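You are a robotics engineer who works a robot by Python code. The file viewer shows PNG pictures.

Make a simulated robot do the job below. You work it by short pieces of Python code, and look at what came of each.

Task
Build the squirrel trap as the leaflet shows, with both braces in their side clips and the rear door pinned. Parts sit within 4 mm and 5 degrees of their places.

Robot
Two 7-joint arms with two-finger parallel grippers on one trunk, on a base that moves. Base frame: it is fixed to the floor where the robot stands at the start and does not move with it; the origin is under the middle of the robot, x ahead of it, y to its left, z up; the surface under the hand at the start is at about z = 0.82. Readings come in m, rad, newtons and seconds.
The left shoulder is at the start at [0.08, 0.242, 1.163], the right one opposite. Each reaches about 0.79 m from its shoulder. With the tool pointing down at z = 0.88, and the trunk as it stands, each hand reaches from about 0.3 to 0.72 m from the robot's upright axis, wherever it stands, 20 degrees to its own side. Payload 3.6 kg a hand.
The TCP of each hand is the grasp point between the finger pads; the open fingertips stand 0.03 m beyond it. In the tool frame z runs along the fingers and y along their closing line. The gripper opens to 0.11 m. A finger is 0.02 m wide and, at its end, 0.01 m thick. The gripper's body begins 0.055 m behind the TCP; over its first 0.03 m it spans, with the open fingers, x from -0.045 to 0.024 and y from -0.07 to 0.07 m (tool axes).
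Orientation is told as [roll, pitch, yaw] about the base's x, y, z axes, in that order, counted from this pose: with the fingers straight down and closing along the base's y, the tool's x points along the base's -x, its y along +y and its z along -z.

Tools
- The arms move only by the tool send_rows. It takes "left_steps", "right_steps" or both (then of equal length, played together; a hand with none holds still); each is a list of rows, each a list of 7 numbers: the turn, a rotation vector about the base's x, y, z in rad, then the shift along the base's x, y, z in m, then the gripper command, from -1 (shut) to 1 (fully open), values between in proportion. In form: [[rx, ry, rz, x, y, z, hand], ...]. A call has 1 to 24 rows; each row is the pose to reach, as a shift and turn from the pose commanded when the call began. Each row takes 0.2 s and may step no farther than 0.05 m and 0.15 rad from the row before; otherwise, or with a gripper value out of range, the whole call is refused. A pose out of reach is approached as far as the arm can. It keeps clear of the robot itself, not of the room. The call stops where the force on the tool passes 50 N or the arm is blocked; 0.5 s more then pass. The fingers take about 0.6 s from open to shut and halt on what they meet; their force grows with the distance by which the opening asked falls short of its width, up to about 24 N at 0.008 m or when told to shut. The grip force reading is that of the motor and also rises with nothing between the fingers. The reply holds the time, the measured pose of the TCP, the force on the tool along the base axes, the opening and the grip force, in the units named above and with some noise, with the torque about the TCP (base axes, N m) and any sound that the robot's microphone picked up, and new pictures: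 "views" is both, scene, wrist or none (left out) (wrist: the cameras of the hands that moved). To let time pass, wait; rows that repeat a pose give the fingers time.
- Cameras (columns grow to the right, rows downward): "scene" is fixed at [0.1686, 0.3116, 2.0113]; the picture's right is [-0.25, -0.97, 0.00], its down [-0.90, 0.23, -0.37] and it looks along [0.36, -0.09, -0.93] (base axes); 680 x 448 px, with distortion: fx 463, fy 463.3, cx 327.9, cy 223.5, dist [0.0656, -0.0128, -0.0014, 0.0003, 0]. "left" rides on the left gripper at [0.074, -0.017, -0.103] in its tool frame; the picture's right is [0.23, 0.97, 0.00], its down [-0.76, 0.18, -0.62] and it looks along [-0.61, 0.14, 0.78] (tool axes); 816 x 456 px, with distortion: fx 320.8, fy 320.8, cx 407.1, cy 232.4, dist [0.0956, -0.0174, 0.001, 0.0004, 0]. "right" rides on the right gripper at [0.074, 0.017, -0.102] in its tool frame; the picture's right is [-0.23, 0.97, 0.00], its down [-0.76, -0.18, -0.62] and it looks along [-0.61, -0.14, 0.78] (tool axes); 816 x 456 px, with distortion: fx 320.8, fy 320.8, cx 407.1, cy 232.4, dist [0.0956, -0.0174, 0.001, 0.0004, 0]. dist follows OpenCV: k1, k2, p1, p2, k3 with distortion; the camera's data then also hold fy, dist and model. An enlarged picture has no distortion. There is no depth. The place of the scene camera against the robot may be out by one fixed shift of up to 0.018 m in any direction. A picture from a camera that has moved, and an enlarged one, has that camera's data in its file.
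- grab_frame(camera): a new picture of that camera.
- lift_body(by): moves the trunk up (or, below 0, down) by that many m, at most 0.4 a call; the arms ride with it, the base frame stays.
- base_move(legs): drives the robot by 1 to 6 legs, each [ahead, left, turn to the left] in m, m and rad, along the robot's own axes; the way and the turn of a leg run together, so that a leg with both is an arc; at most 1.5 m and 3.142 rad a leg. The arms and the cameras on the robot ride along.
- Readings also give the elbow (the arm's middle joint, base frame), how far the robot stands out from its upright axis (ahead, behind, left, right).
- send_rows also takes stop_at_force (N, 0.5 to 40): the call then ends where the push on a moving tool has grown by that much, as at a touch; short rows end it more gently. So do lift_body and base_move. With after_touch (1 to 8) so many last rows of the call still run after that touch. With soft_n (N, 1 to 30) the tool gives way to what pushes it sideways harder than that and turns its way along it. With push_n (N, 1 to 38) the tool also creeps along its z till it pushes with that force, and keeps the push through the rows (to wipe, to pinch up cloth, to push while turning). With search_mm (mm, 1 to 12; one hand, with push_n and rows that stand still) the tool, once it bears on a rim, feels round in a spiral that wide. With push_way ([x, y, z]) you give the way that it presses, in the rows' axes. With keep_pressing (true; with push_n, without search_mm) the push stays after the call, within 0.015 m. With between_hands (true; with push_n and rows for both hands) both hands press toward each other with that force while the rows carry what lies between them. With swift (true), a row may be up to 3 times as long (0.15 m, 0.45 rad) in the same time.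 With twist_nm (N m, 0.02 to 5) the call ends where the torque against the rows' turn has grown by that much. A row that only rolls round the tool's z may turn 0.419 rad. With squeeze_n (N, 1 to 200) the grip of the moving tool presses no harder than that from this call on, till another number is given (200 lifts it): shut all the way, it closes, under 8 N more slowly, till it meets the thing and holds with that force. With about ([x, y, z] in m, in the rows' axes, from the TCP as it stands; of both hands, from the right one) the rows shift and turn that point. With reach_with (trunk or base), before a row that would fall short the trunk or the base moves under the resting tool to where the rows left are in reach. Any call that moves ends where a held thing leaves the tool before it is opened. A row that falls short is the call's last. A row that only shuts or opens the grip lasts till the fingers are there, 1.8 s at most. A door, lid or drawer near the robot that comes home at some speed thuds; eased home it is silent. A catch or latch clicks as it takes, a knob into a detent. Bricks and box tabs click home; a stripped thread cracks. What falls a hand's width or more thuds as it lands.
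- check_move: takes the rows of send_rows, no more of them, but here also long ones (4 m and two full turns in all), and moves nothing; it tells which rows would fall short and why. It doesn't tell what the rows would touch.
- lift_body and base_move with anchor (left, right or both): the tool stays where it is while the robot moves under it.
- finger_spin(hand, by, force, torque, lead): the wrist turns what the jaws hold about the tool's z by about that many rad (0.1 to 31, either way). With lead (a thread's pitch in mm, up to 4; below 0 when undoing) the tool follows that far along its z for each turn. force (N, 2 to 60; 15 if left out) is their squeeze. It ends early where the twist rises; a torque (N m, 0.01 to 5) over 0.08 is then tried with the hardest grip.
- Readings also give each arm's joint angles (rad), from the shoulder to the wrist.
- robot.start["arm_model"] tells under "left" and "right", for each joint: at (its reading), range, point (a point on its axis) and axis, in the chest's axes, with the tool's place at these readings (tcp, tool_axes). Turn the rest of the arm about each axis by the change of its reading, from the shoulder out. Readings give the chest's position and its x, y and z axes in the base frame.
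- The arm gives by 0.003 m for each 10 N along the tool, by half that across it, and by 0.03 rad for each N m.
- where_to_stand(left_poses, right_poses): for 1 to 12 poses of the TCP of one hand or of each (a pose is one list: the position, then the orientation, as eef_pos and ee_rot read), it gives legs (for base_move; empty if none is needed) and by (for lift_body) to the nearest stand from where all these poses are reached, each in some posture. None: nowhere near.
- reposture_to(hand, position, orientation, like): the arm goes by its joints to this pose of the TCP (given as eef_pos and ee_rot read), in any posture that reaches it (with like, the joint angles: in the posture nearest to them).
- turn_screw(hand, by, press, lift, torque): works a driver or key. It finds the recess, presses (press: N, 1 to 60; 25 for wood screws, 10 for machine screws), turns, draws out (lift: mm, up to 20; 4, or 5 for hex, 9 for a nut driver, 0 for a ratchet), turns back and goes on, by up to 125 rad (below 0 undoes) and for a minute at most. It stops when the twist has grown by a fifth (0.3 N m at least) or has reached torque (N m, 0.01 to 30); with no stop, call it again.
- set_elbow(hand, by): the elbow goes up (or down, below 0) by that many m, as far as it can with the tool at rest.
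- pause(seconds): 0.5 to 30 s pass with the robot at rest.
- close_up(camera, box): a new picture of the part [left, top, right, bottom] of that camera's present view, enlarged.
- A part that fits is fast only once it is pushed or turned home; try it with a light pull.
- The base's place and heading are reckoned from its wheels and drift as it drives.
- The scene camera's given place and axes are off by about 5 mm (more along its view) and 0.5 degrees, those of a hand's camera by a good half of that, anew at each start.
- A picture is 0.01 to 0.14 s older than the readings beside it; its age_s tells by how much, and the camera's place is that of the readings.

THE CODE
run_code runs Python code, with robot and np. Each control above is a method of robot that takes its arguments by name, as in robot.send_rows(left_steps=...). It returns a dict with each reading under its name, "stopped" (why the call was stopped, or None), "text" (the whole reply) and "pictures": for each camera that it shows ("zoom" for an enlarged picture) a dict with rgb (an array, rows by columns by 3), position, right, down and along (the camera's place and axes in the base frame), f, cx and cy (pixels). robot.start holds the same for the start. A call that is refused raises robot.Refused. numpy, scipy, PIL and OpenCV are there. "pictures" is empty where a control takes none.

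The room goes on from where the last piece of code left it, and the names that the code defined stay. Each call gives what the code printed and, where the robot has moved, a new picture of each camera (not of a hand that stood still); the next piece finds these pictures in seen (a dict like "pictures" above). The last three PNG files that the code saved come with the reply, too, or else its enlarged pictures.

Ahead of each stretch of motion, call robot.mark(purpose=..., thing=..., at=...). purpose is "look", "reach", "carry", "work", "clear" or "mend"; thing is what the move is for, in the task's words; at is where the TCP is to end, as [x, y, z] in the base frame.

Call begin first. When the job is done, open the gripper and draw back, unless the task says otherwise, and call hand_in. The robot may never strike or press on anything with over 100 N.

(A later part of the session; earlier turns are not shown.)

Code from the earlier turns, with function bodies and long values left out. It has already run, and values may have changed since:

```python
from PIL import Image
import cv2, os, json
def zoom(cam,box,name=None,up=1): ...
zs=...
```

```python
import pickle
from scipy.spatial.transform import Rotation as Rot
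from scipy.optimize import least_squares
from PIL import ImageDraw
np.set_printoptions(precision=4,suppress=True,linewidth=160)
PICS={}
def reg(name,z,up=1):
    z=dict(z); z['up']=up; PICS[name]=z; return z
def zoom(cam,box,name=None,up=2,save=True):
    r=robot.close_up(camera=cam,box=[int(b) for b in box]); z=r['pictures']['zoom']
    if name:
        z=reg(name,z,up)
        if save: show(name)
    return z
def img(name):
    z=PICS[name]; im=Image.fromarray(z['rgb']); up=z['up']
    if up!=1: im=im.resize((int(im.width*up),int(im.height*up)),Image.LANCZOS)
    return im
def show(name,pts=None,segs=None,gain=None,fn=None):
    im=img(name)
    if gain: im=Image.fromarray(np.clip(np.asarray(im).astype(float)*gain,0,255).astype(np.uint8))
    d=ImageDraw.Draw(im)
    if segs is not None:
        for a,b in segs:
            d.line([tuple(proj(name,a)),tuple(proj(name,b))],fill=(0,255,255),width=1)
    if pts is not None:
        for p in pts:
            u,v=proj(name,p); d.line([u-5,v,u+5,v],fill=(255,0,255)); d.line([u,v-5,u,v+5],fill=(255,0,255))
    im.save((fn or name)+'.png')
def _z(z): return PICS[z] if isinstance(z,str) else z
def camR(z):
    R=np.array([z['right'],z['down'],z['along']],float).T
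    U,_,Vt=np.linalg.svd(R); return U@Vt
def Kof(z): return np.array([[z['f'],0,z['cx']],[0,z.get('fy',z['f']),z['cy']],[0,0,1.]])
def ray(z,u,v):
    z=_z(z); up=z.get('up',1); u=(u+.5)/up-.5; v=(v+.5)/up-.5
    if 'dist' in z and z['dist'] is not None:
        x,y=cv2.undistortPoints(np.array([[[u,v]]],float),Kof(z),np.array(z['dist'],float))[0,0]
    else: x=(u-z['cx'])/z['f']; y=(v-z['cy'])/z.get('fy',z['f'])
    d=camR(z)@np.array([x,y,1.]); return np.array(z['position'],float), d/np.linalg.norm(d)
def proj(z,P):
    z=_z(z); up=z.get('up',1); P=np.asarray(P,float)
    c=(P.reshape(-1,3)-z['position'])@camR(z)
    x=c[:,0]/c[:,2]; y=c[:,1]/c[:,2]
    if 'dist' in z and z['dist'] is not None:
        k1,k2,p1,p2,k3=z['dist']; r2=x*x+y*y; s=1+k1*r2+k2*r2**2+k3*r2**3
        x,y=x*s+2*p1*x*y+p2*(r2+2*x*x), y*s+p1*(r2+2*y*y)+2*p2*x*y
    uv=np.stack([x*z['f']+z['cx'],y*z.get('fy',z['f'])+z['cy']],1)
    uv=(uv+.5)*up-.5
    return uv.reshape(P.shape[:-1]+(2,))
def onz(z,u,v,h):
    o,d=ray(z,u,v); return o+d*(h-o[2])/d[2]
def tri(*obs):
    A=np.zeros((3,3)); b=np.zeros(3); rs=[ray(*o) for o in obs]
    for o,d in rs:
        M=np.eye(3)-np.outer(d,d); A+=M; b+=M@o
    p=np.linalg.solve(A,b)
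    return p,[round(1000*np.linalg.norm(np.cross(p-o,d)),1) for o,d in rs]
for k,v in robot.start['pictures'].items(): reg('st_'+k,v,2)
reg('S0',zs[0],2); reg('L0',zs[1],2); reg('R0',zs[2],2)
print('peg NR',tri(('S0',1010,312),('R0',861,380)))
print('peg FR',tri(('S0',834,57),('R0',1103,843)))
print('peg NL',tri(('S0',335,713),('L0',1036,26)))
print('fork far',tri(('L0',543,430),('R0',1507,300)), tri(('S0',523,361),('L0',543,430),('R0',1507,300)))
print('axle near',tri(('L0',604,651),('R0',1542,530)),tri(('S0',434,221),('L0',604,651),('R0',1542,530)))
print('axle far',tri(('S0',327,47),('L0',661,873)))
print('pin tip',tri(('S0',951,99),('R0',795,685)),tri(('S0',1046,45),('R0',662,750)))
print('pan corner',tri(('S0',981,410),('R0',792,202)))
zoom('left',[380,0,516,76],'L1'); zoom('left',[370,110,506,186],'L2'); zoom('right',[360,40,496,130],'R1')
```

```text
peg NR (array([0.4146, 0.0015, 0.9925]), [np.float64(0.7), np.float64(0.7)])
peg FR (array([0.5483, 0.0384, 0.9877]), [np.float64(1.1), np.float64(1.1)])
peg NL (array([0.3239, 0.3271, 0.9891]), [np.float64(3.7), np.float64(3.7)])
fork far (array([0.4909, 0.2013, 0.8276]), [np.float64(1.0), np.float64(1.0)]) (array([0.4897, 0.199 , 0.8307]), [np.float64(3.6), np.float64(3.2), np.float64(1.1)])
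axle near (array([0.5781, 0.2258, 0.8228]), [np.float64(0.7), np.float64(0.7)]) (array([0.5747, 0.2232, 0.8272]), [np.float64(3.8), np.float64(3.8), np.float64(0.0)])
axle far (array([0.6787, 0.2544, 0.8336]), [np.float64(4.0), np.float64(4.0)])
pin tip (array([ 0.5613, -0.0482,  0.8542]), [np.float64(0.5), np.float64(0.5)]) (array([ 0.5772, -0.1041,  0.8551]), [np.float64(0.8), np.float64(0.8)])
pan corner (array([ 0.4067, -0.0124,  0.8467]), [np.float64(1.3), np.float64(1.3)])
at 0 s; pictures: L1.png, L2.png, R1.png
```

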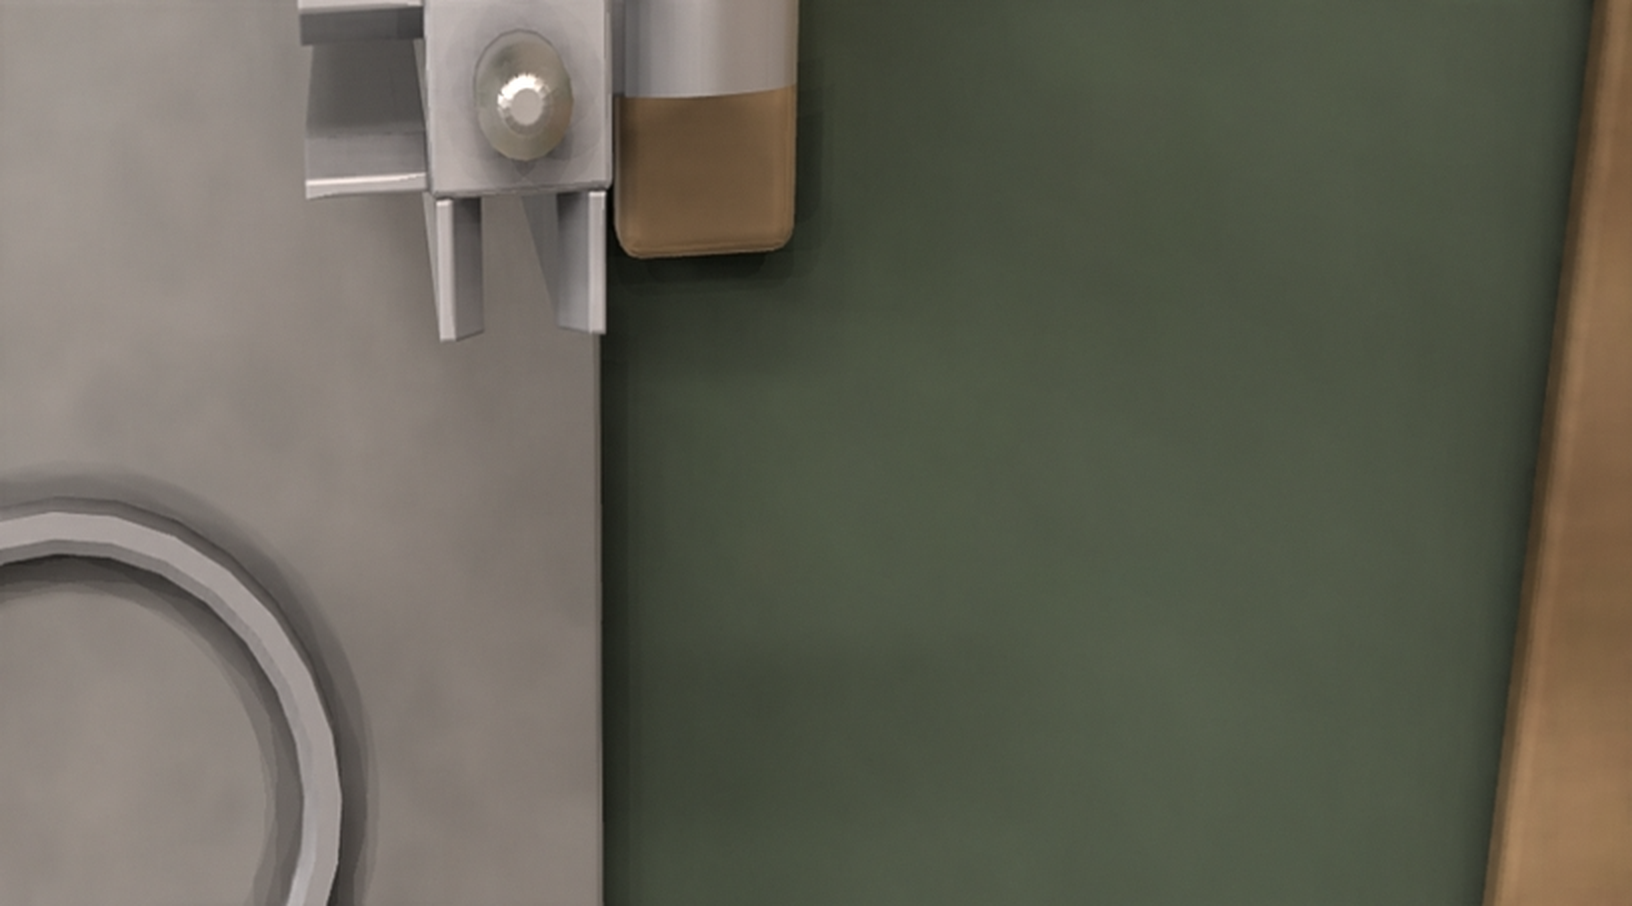

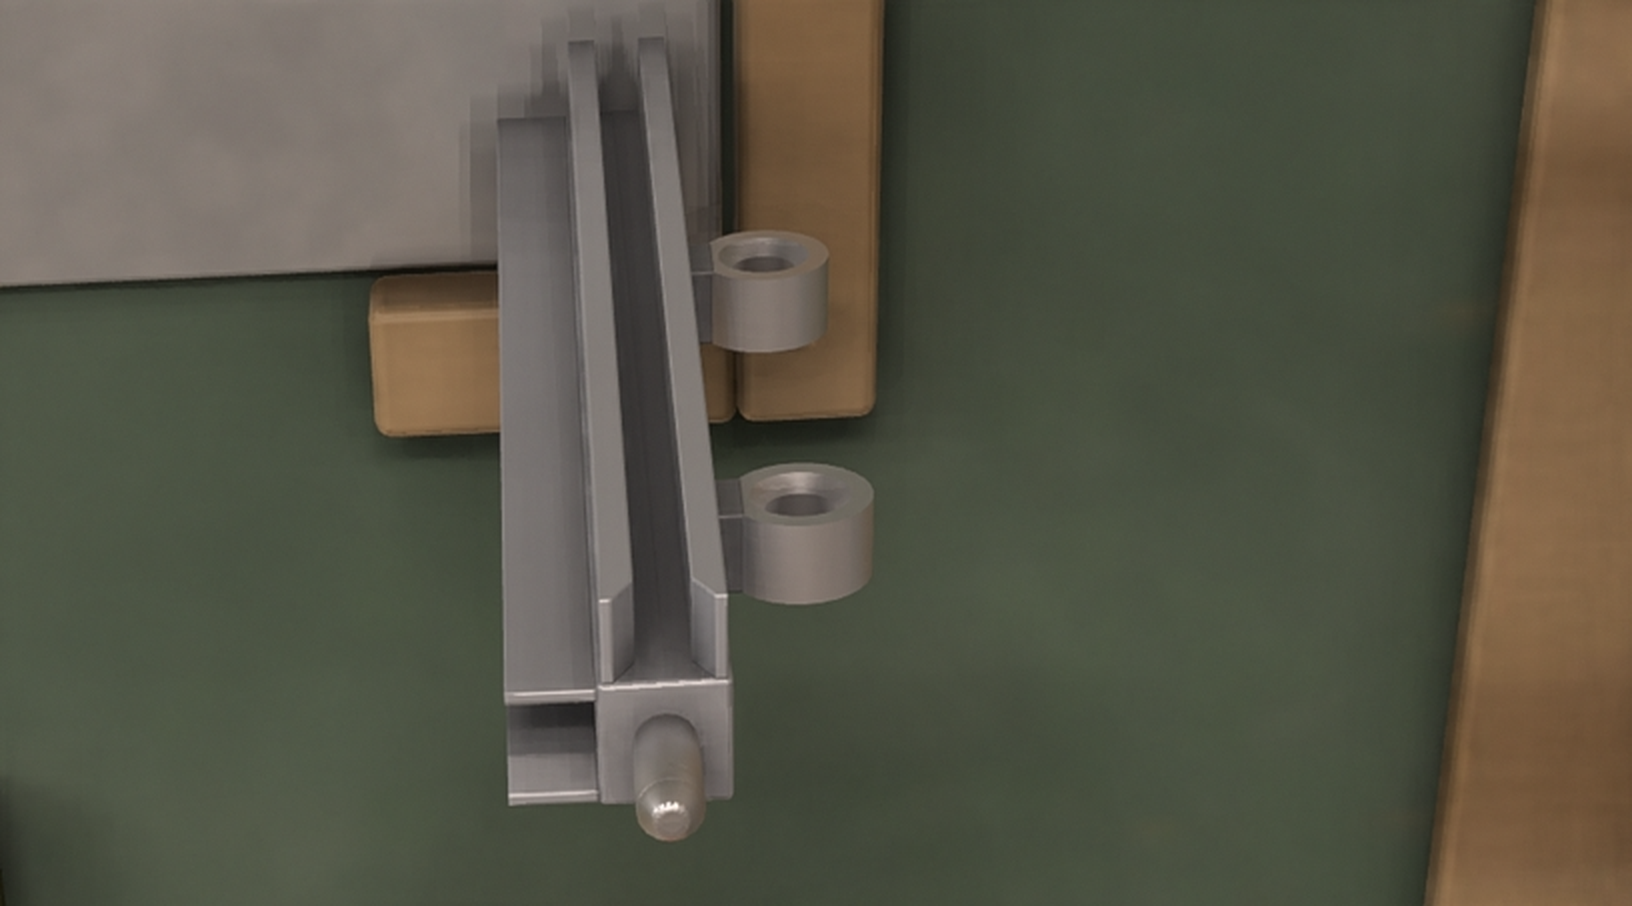

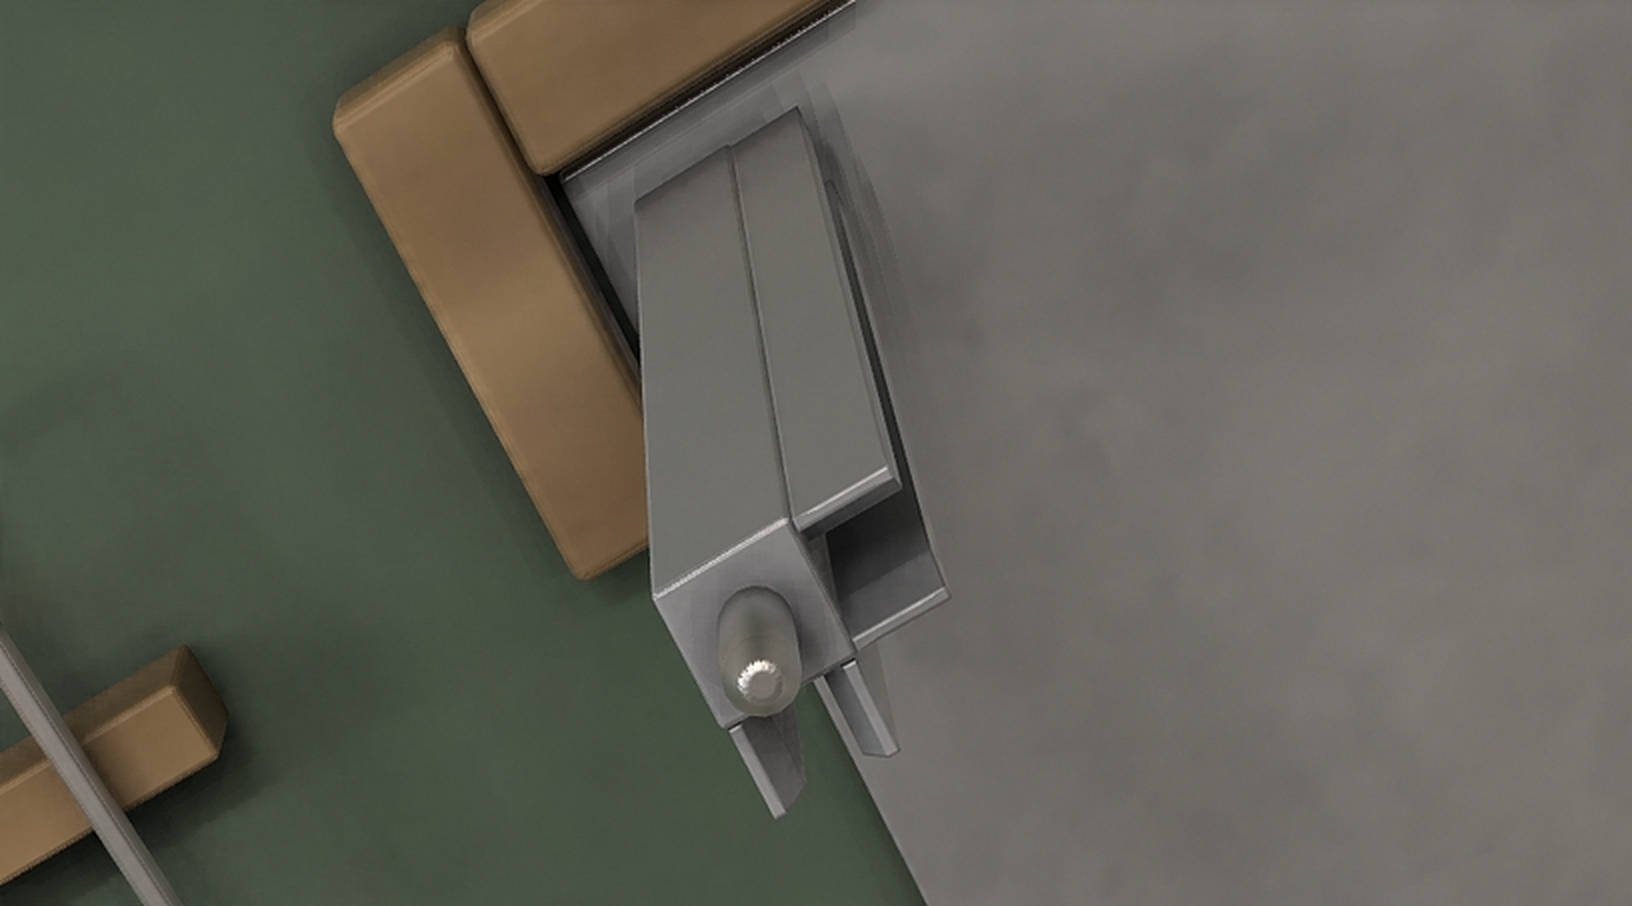

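```python
zoom('left',[480,0,816,300],'L3'); zoom('left',[300,160,450,240],'L4'); zoom('left',[500,40,660,130],'L5')
```

```text
at 0 s; pictures: L3.png, L4.png, L5.png
```

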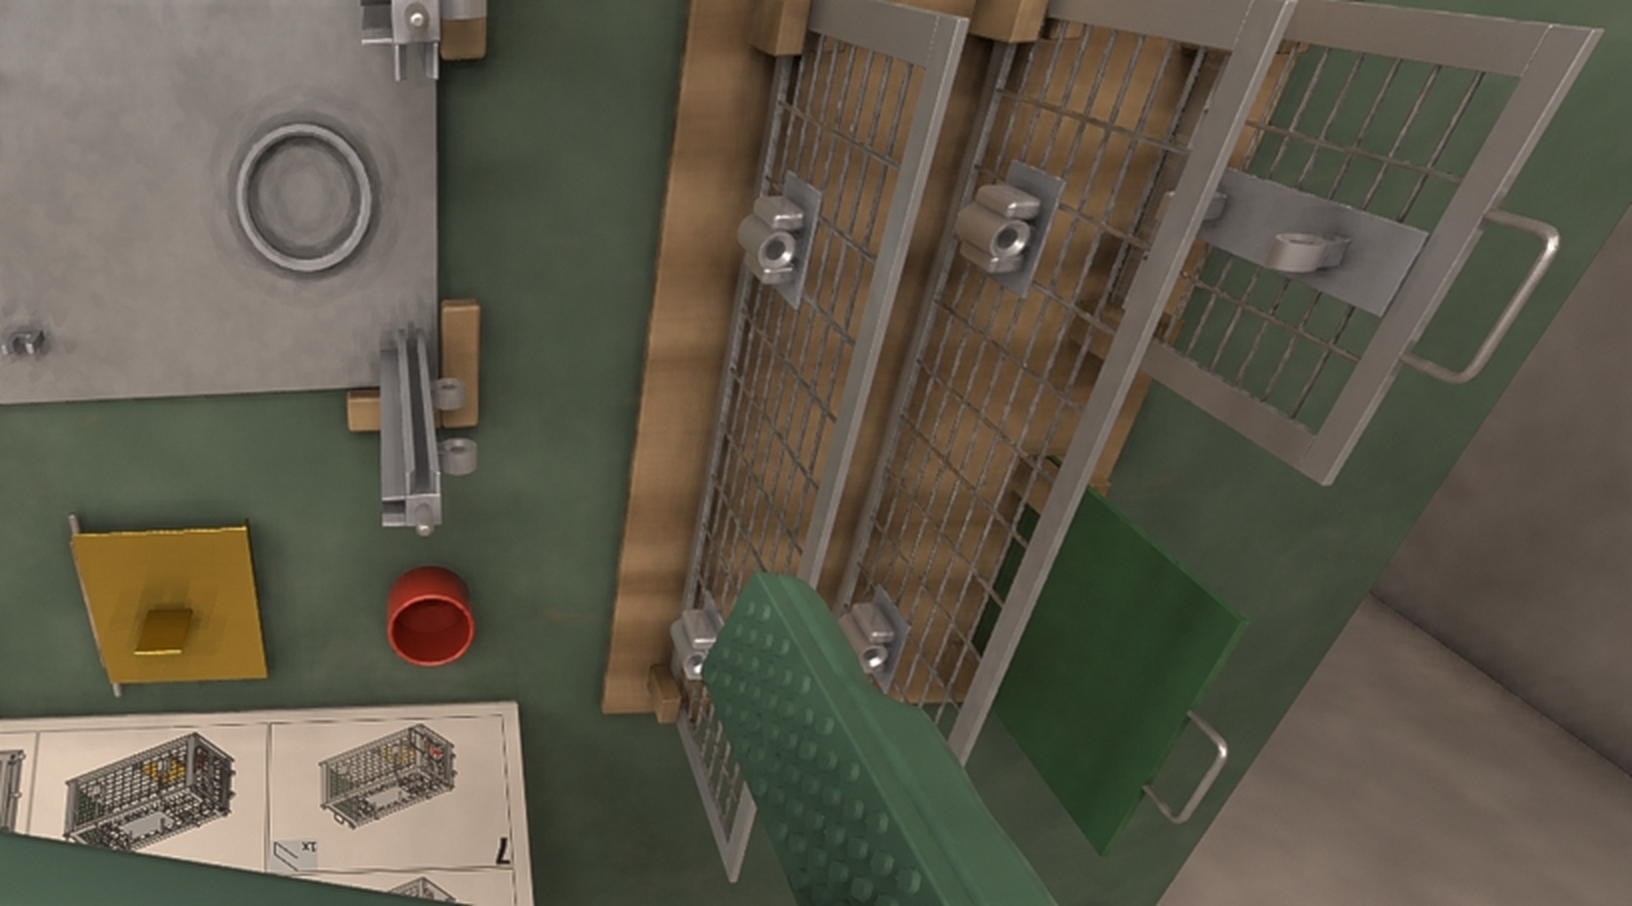

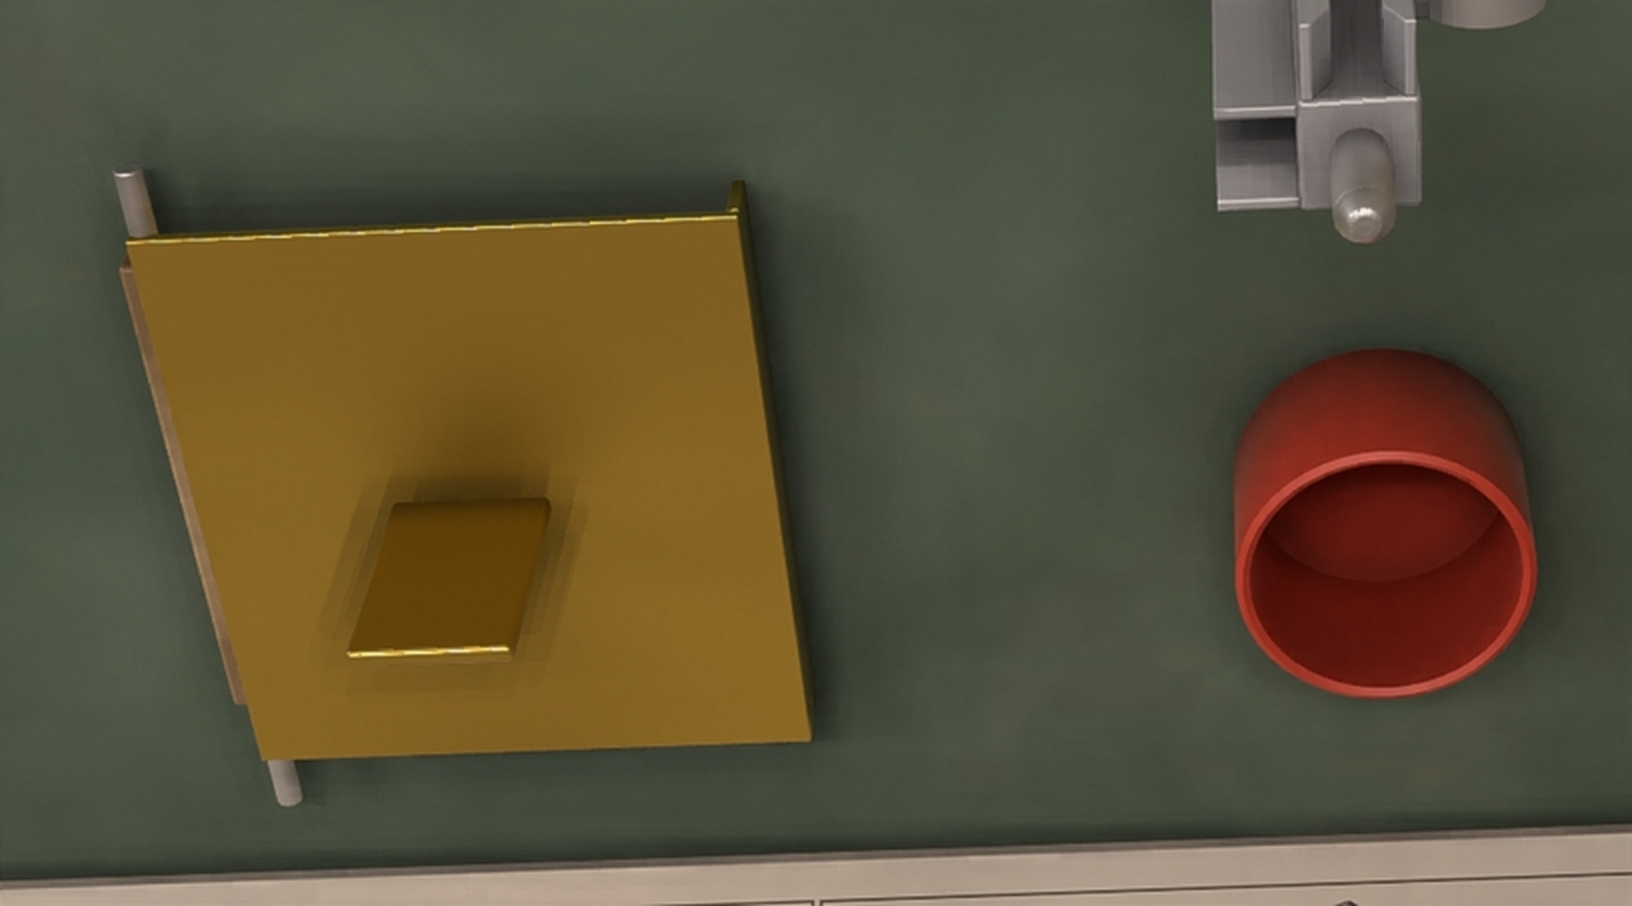

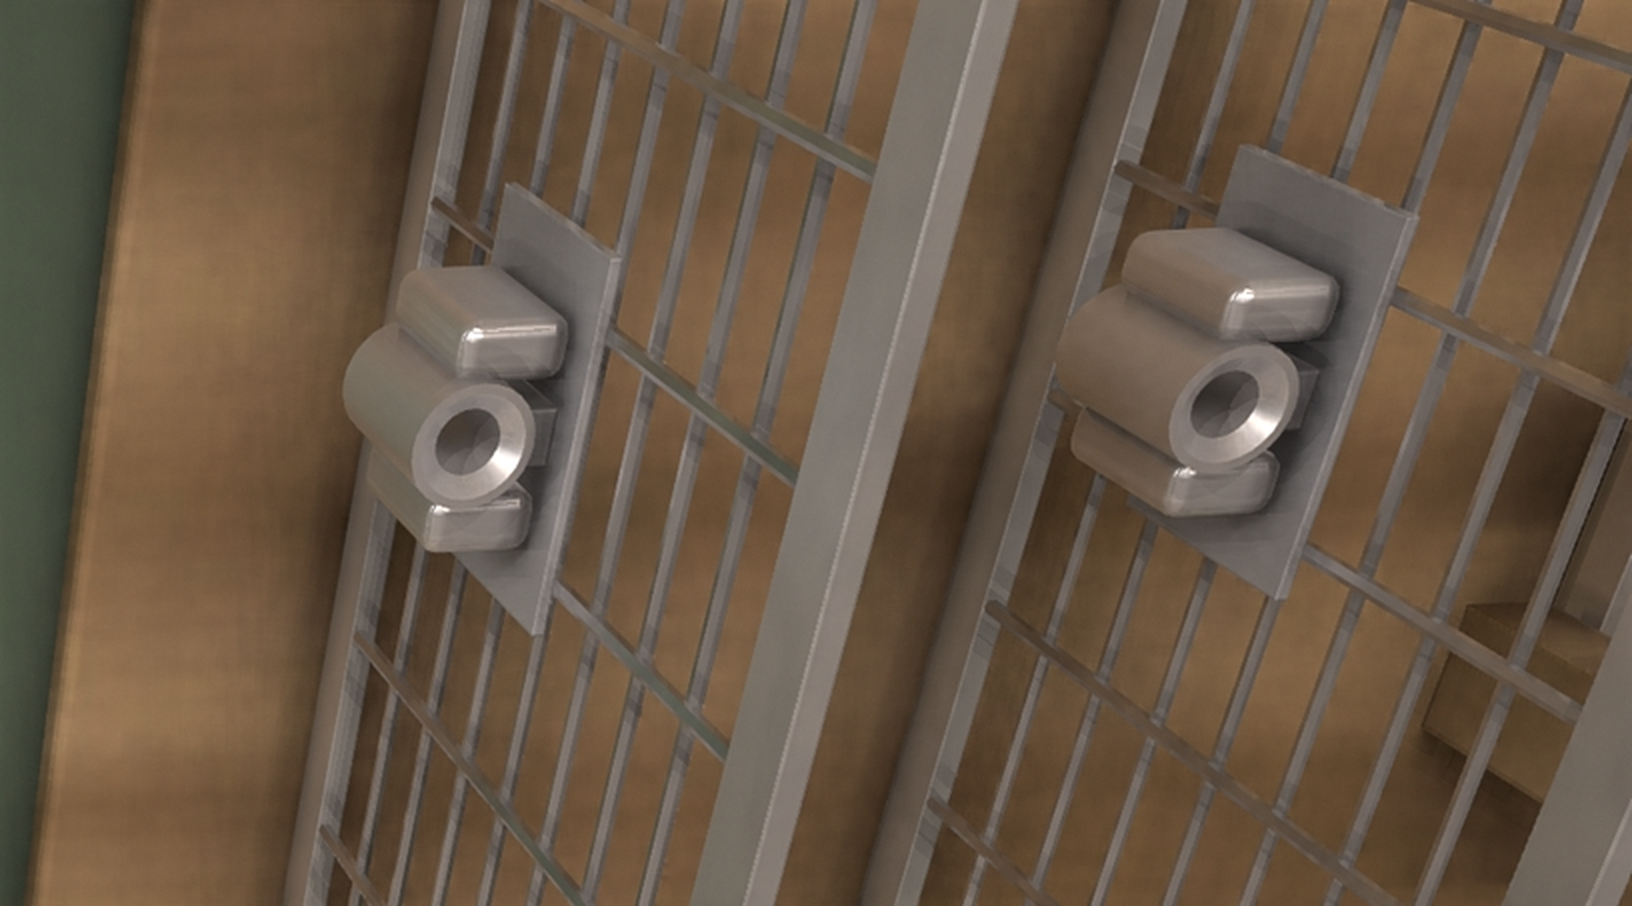

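```python
zoom('scene',[365,195,478,295],'S1'); zoom('scene',[265,280,378,365],'S2'); zoom('right',[440,140,640,250],'R2')
```

```text
at 0 s; pictures: S1.png, S2.png, R2.png
```

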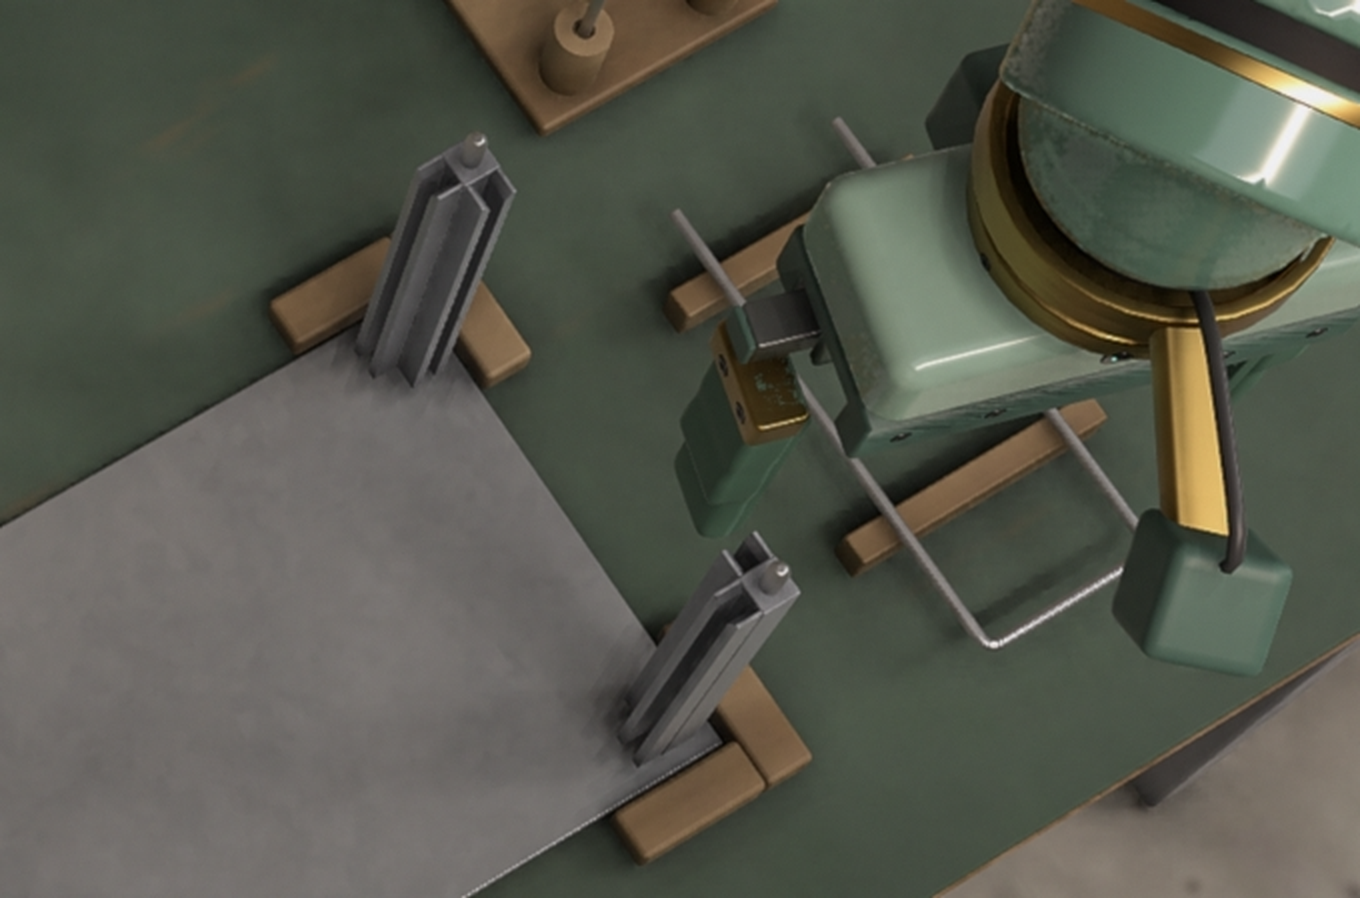

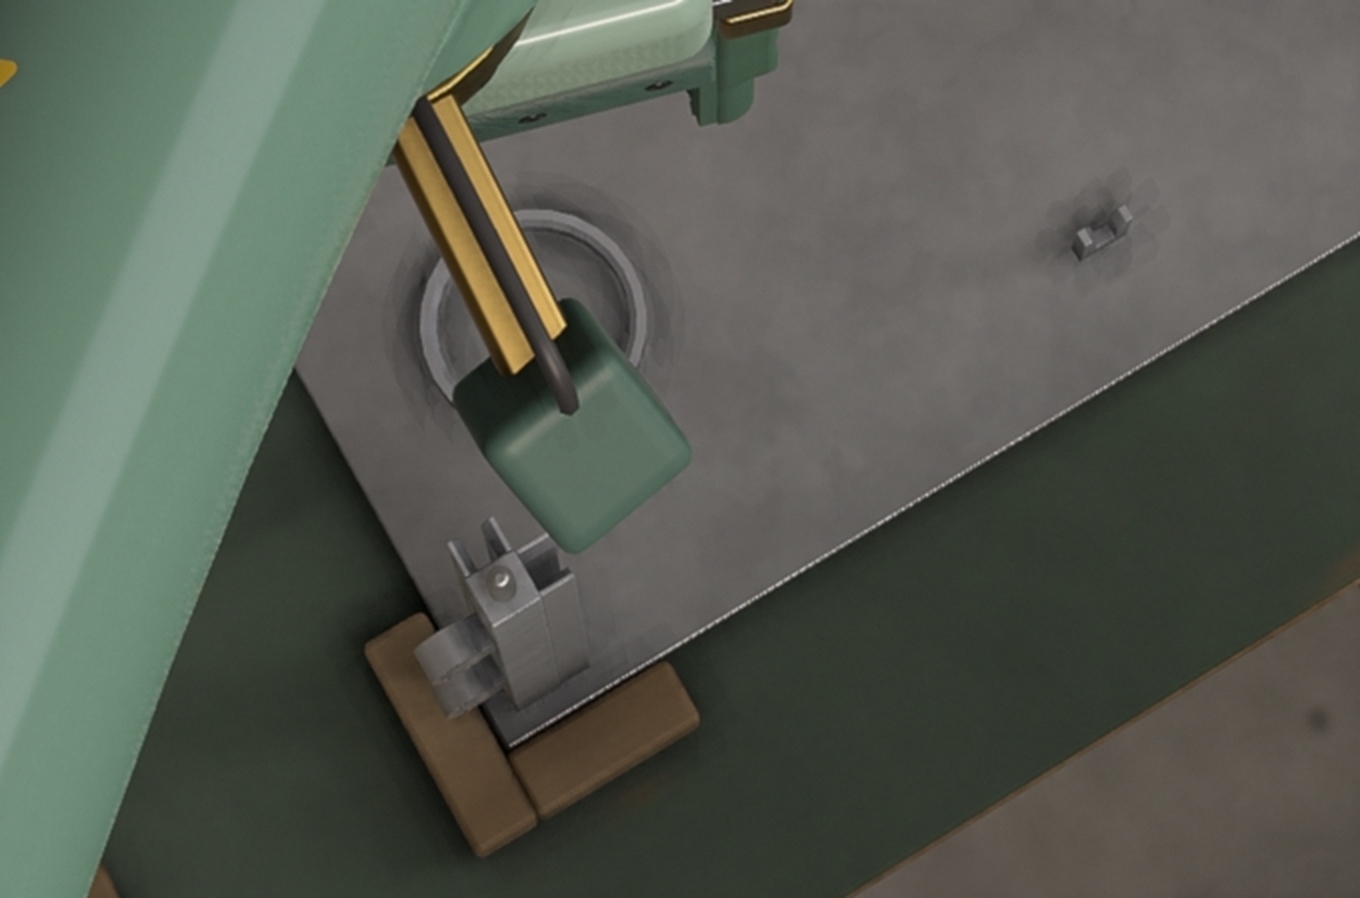

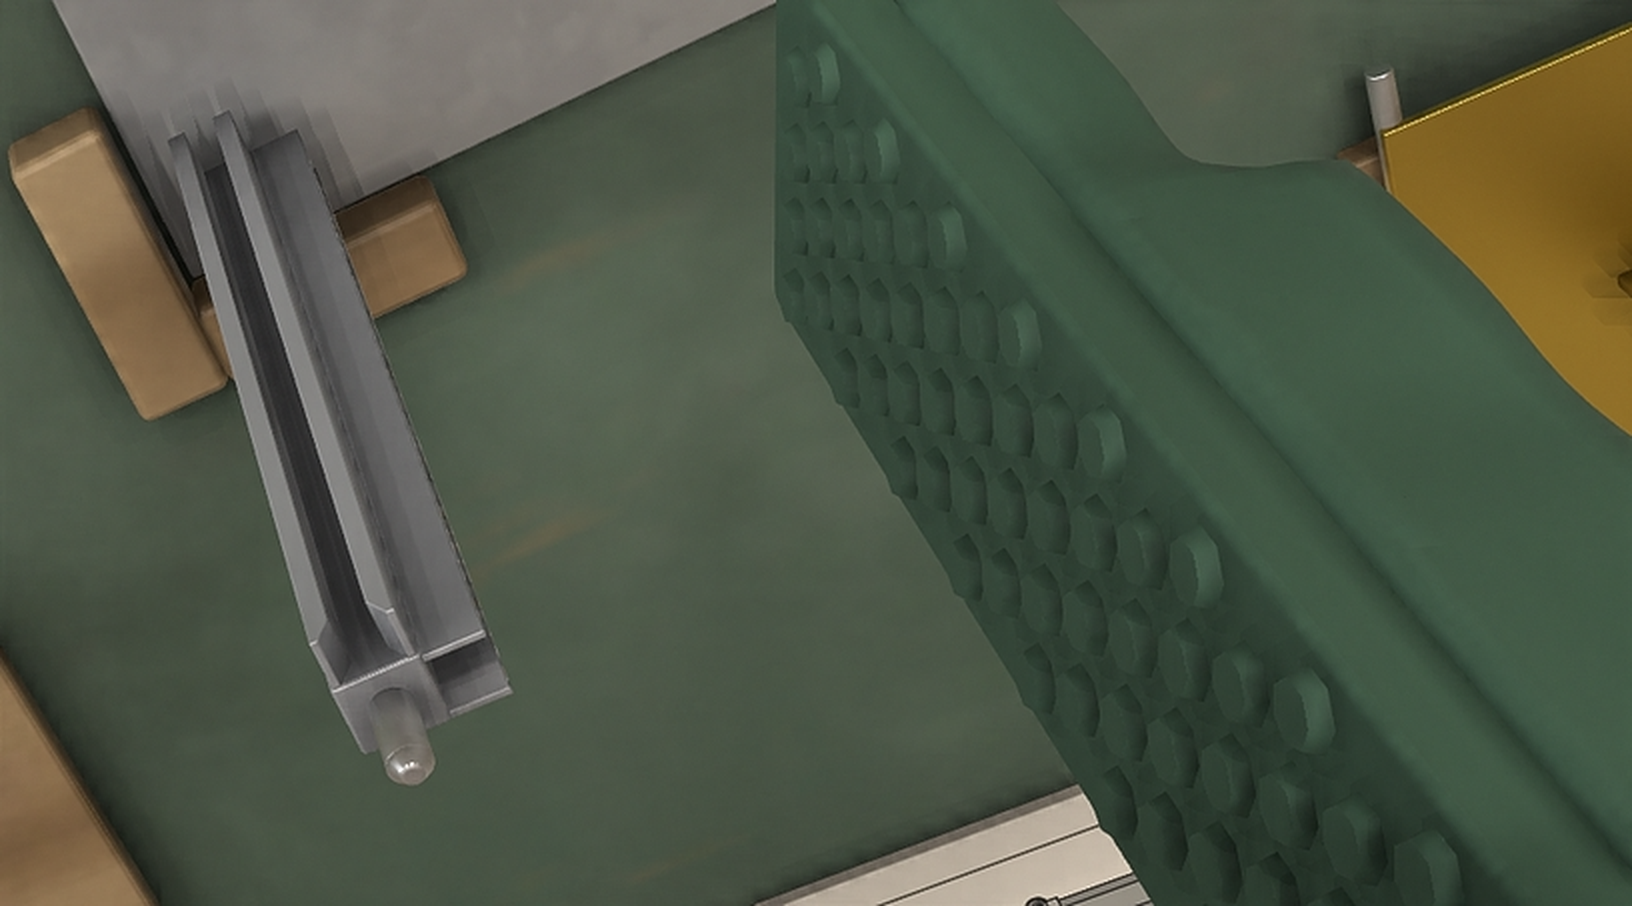

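```python
zoom('left',[0,80,220,230],'L6'); zoom('left',[210,10,420,130],'L7'); zoom('right',[580,0,816,200],'R3')
```

```text
at 0 s; pictures: L6.png, L7.png, R3.png
```

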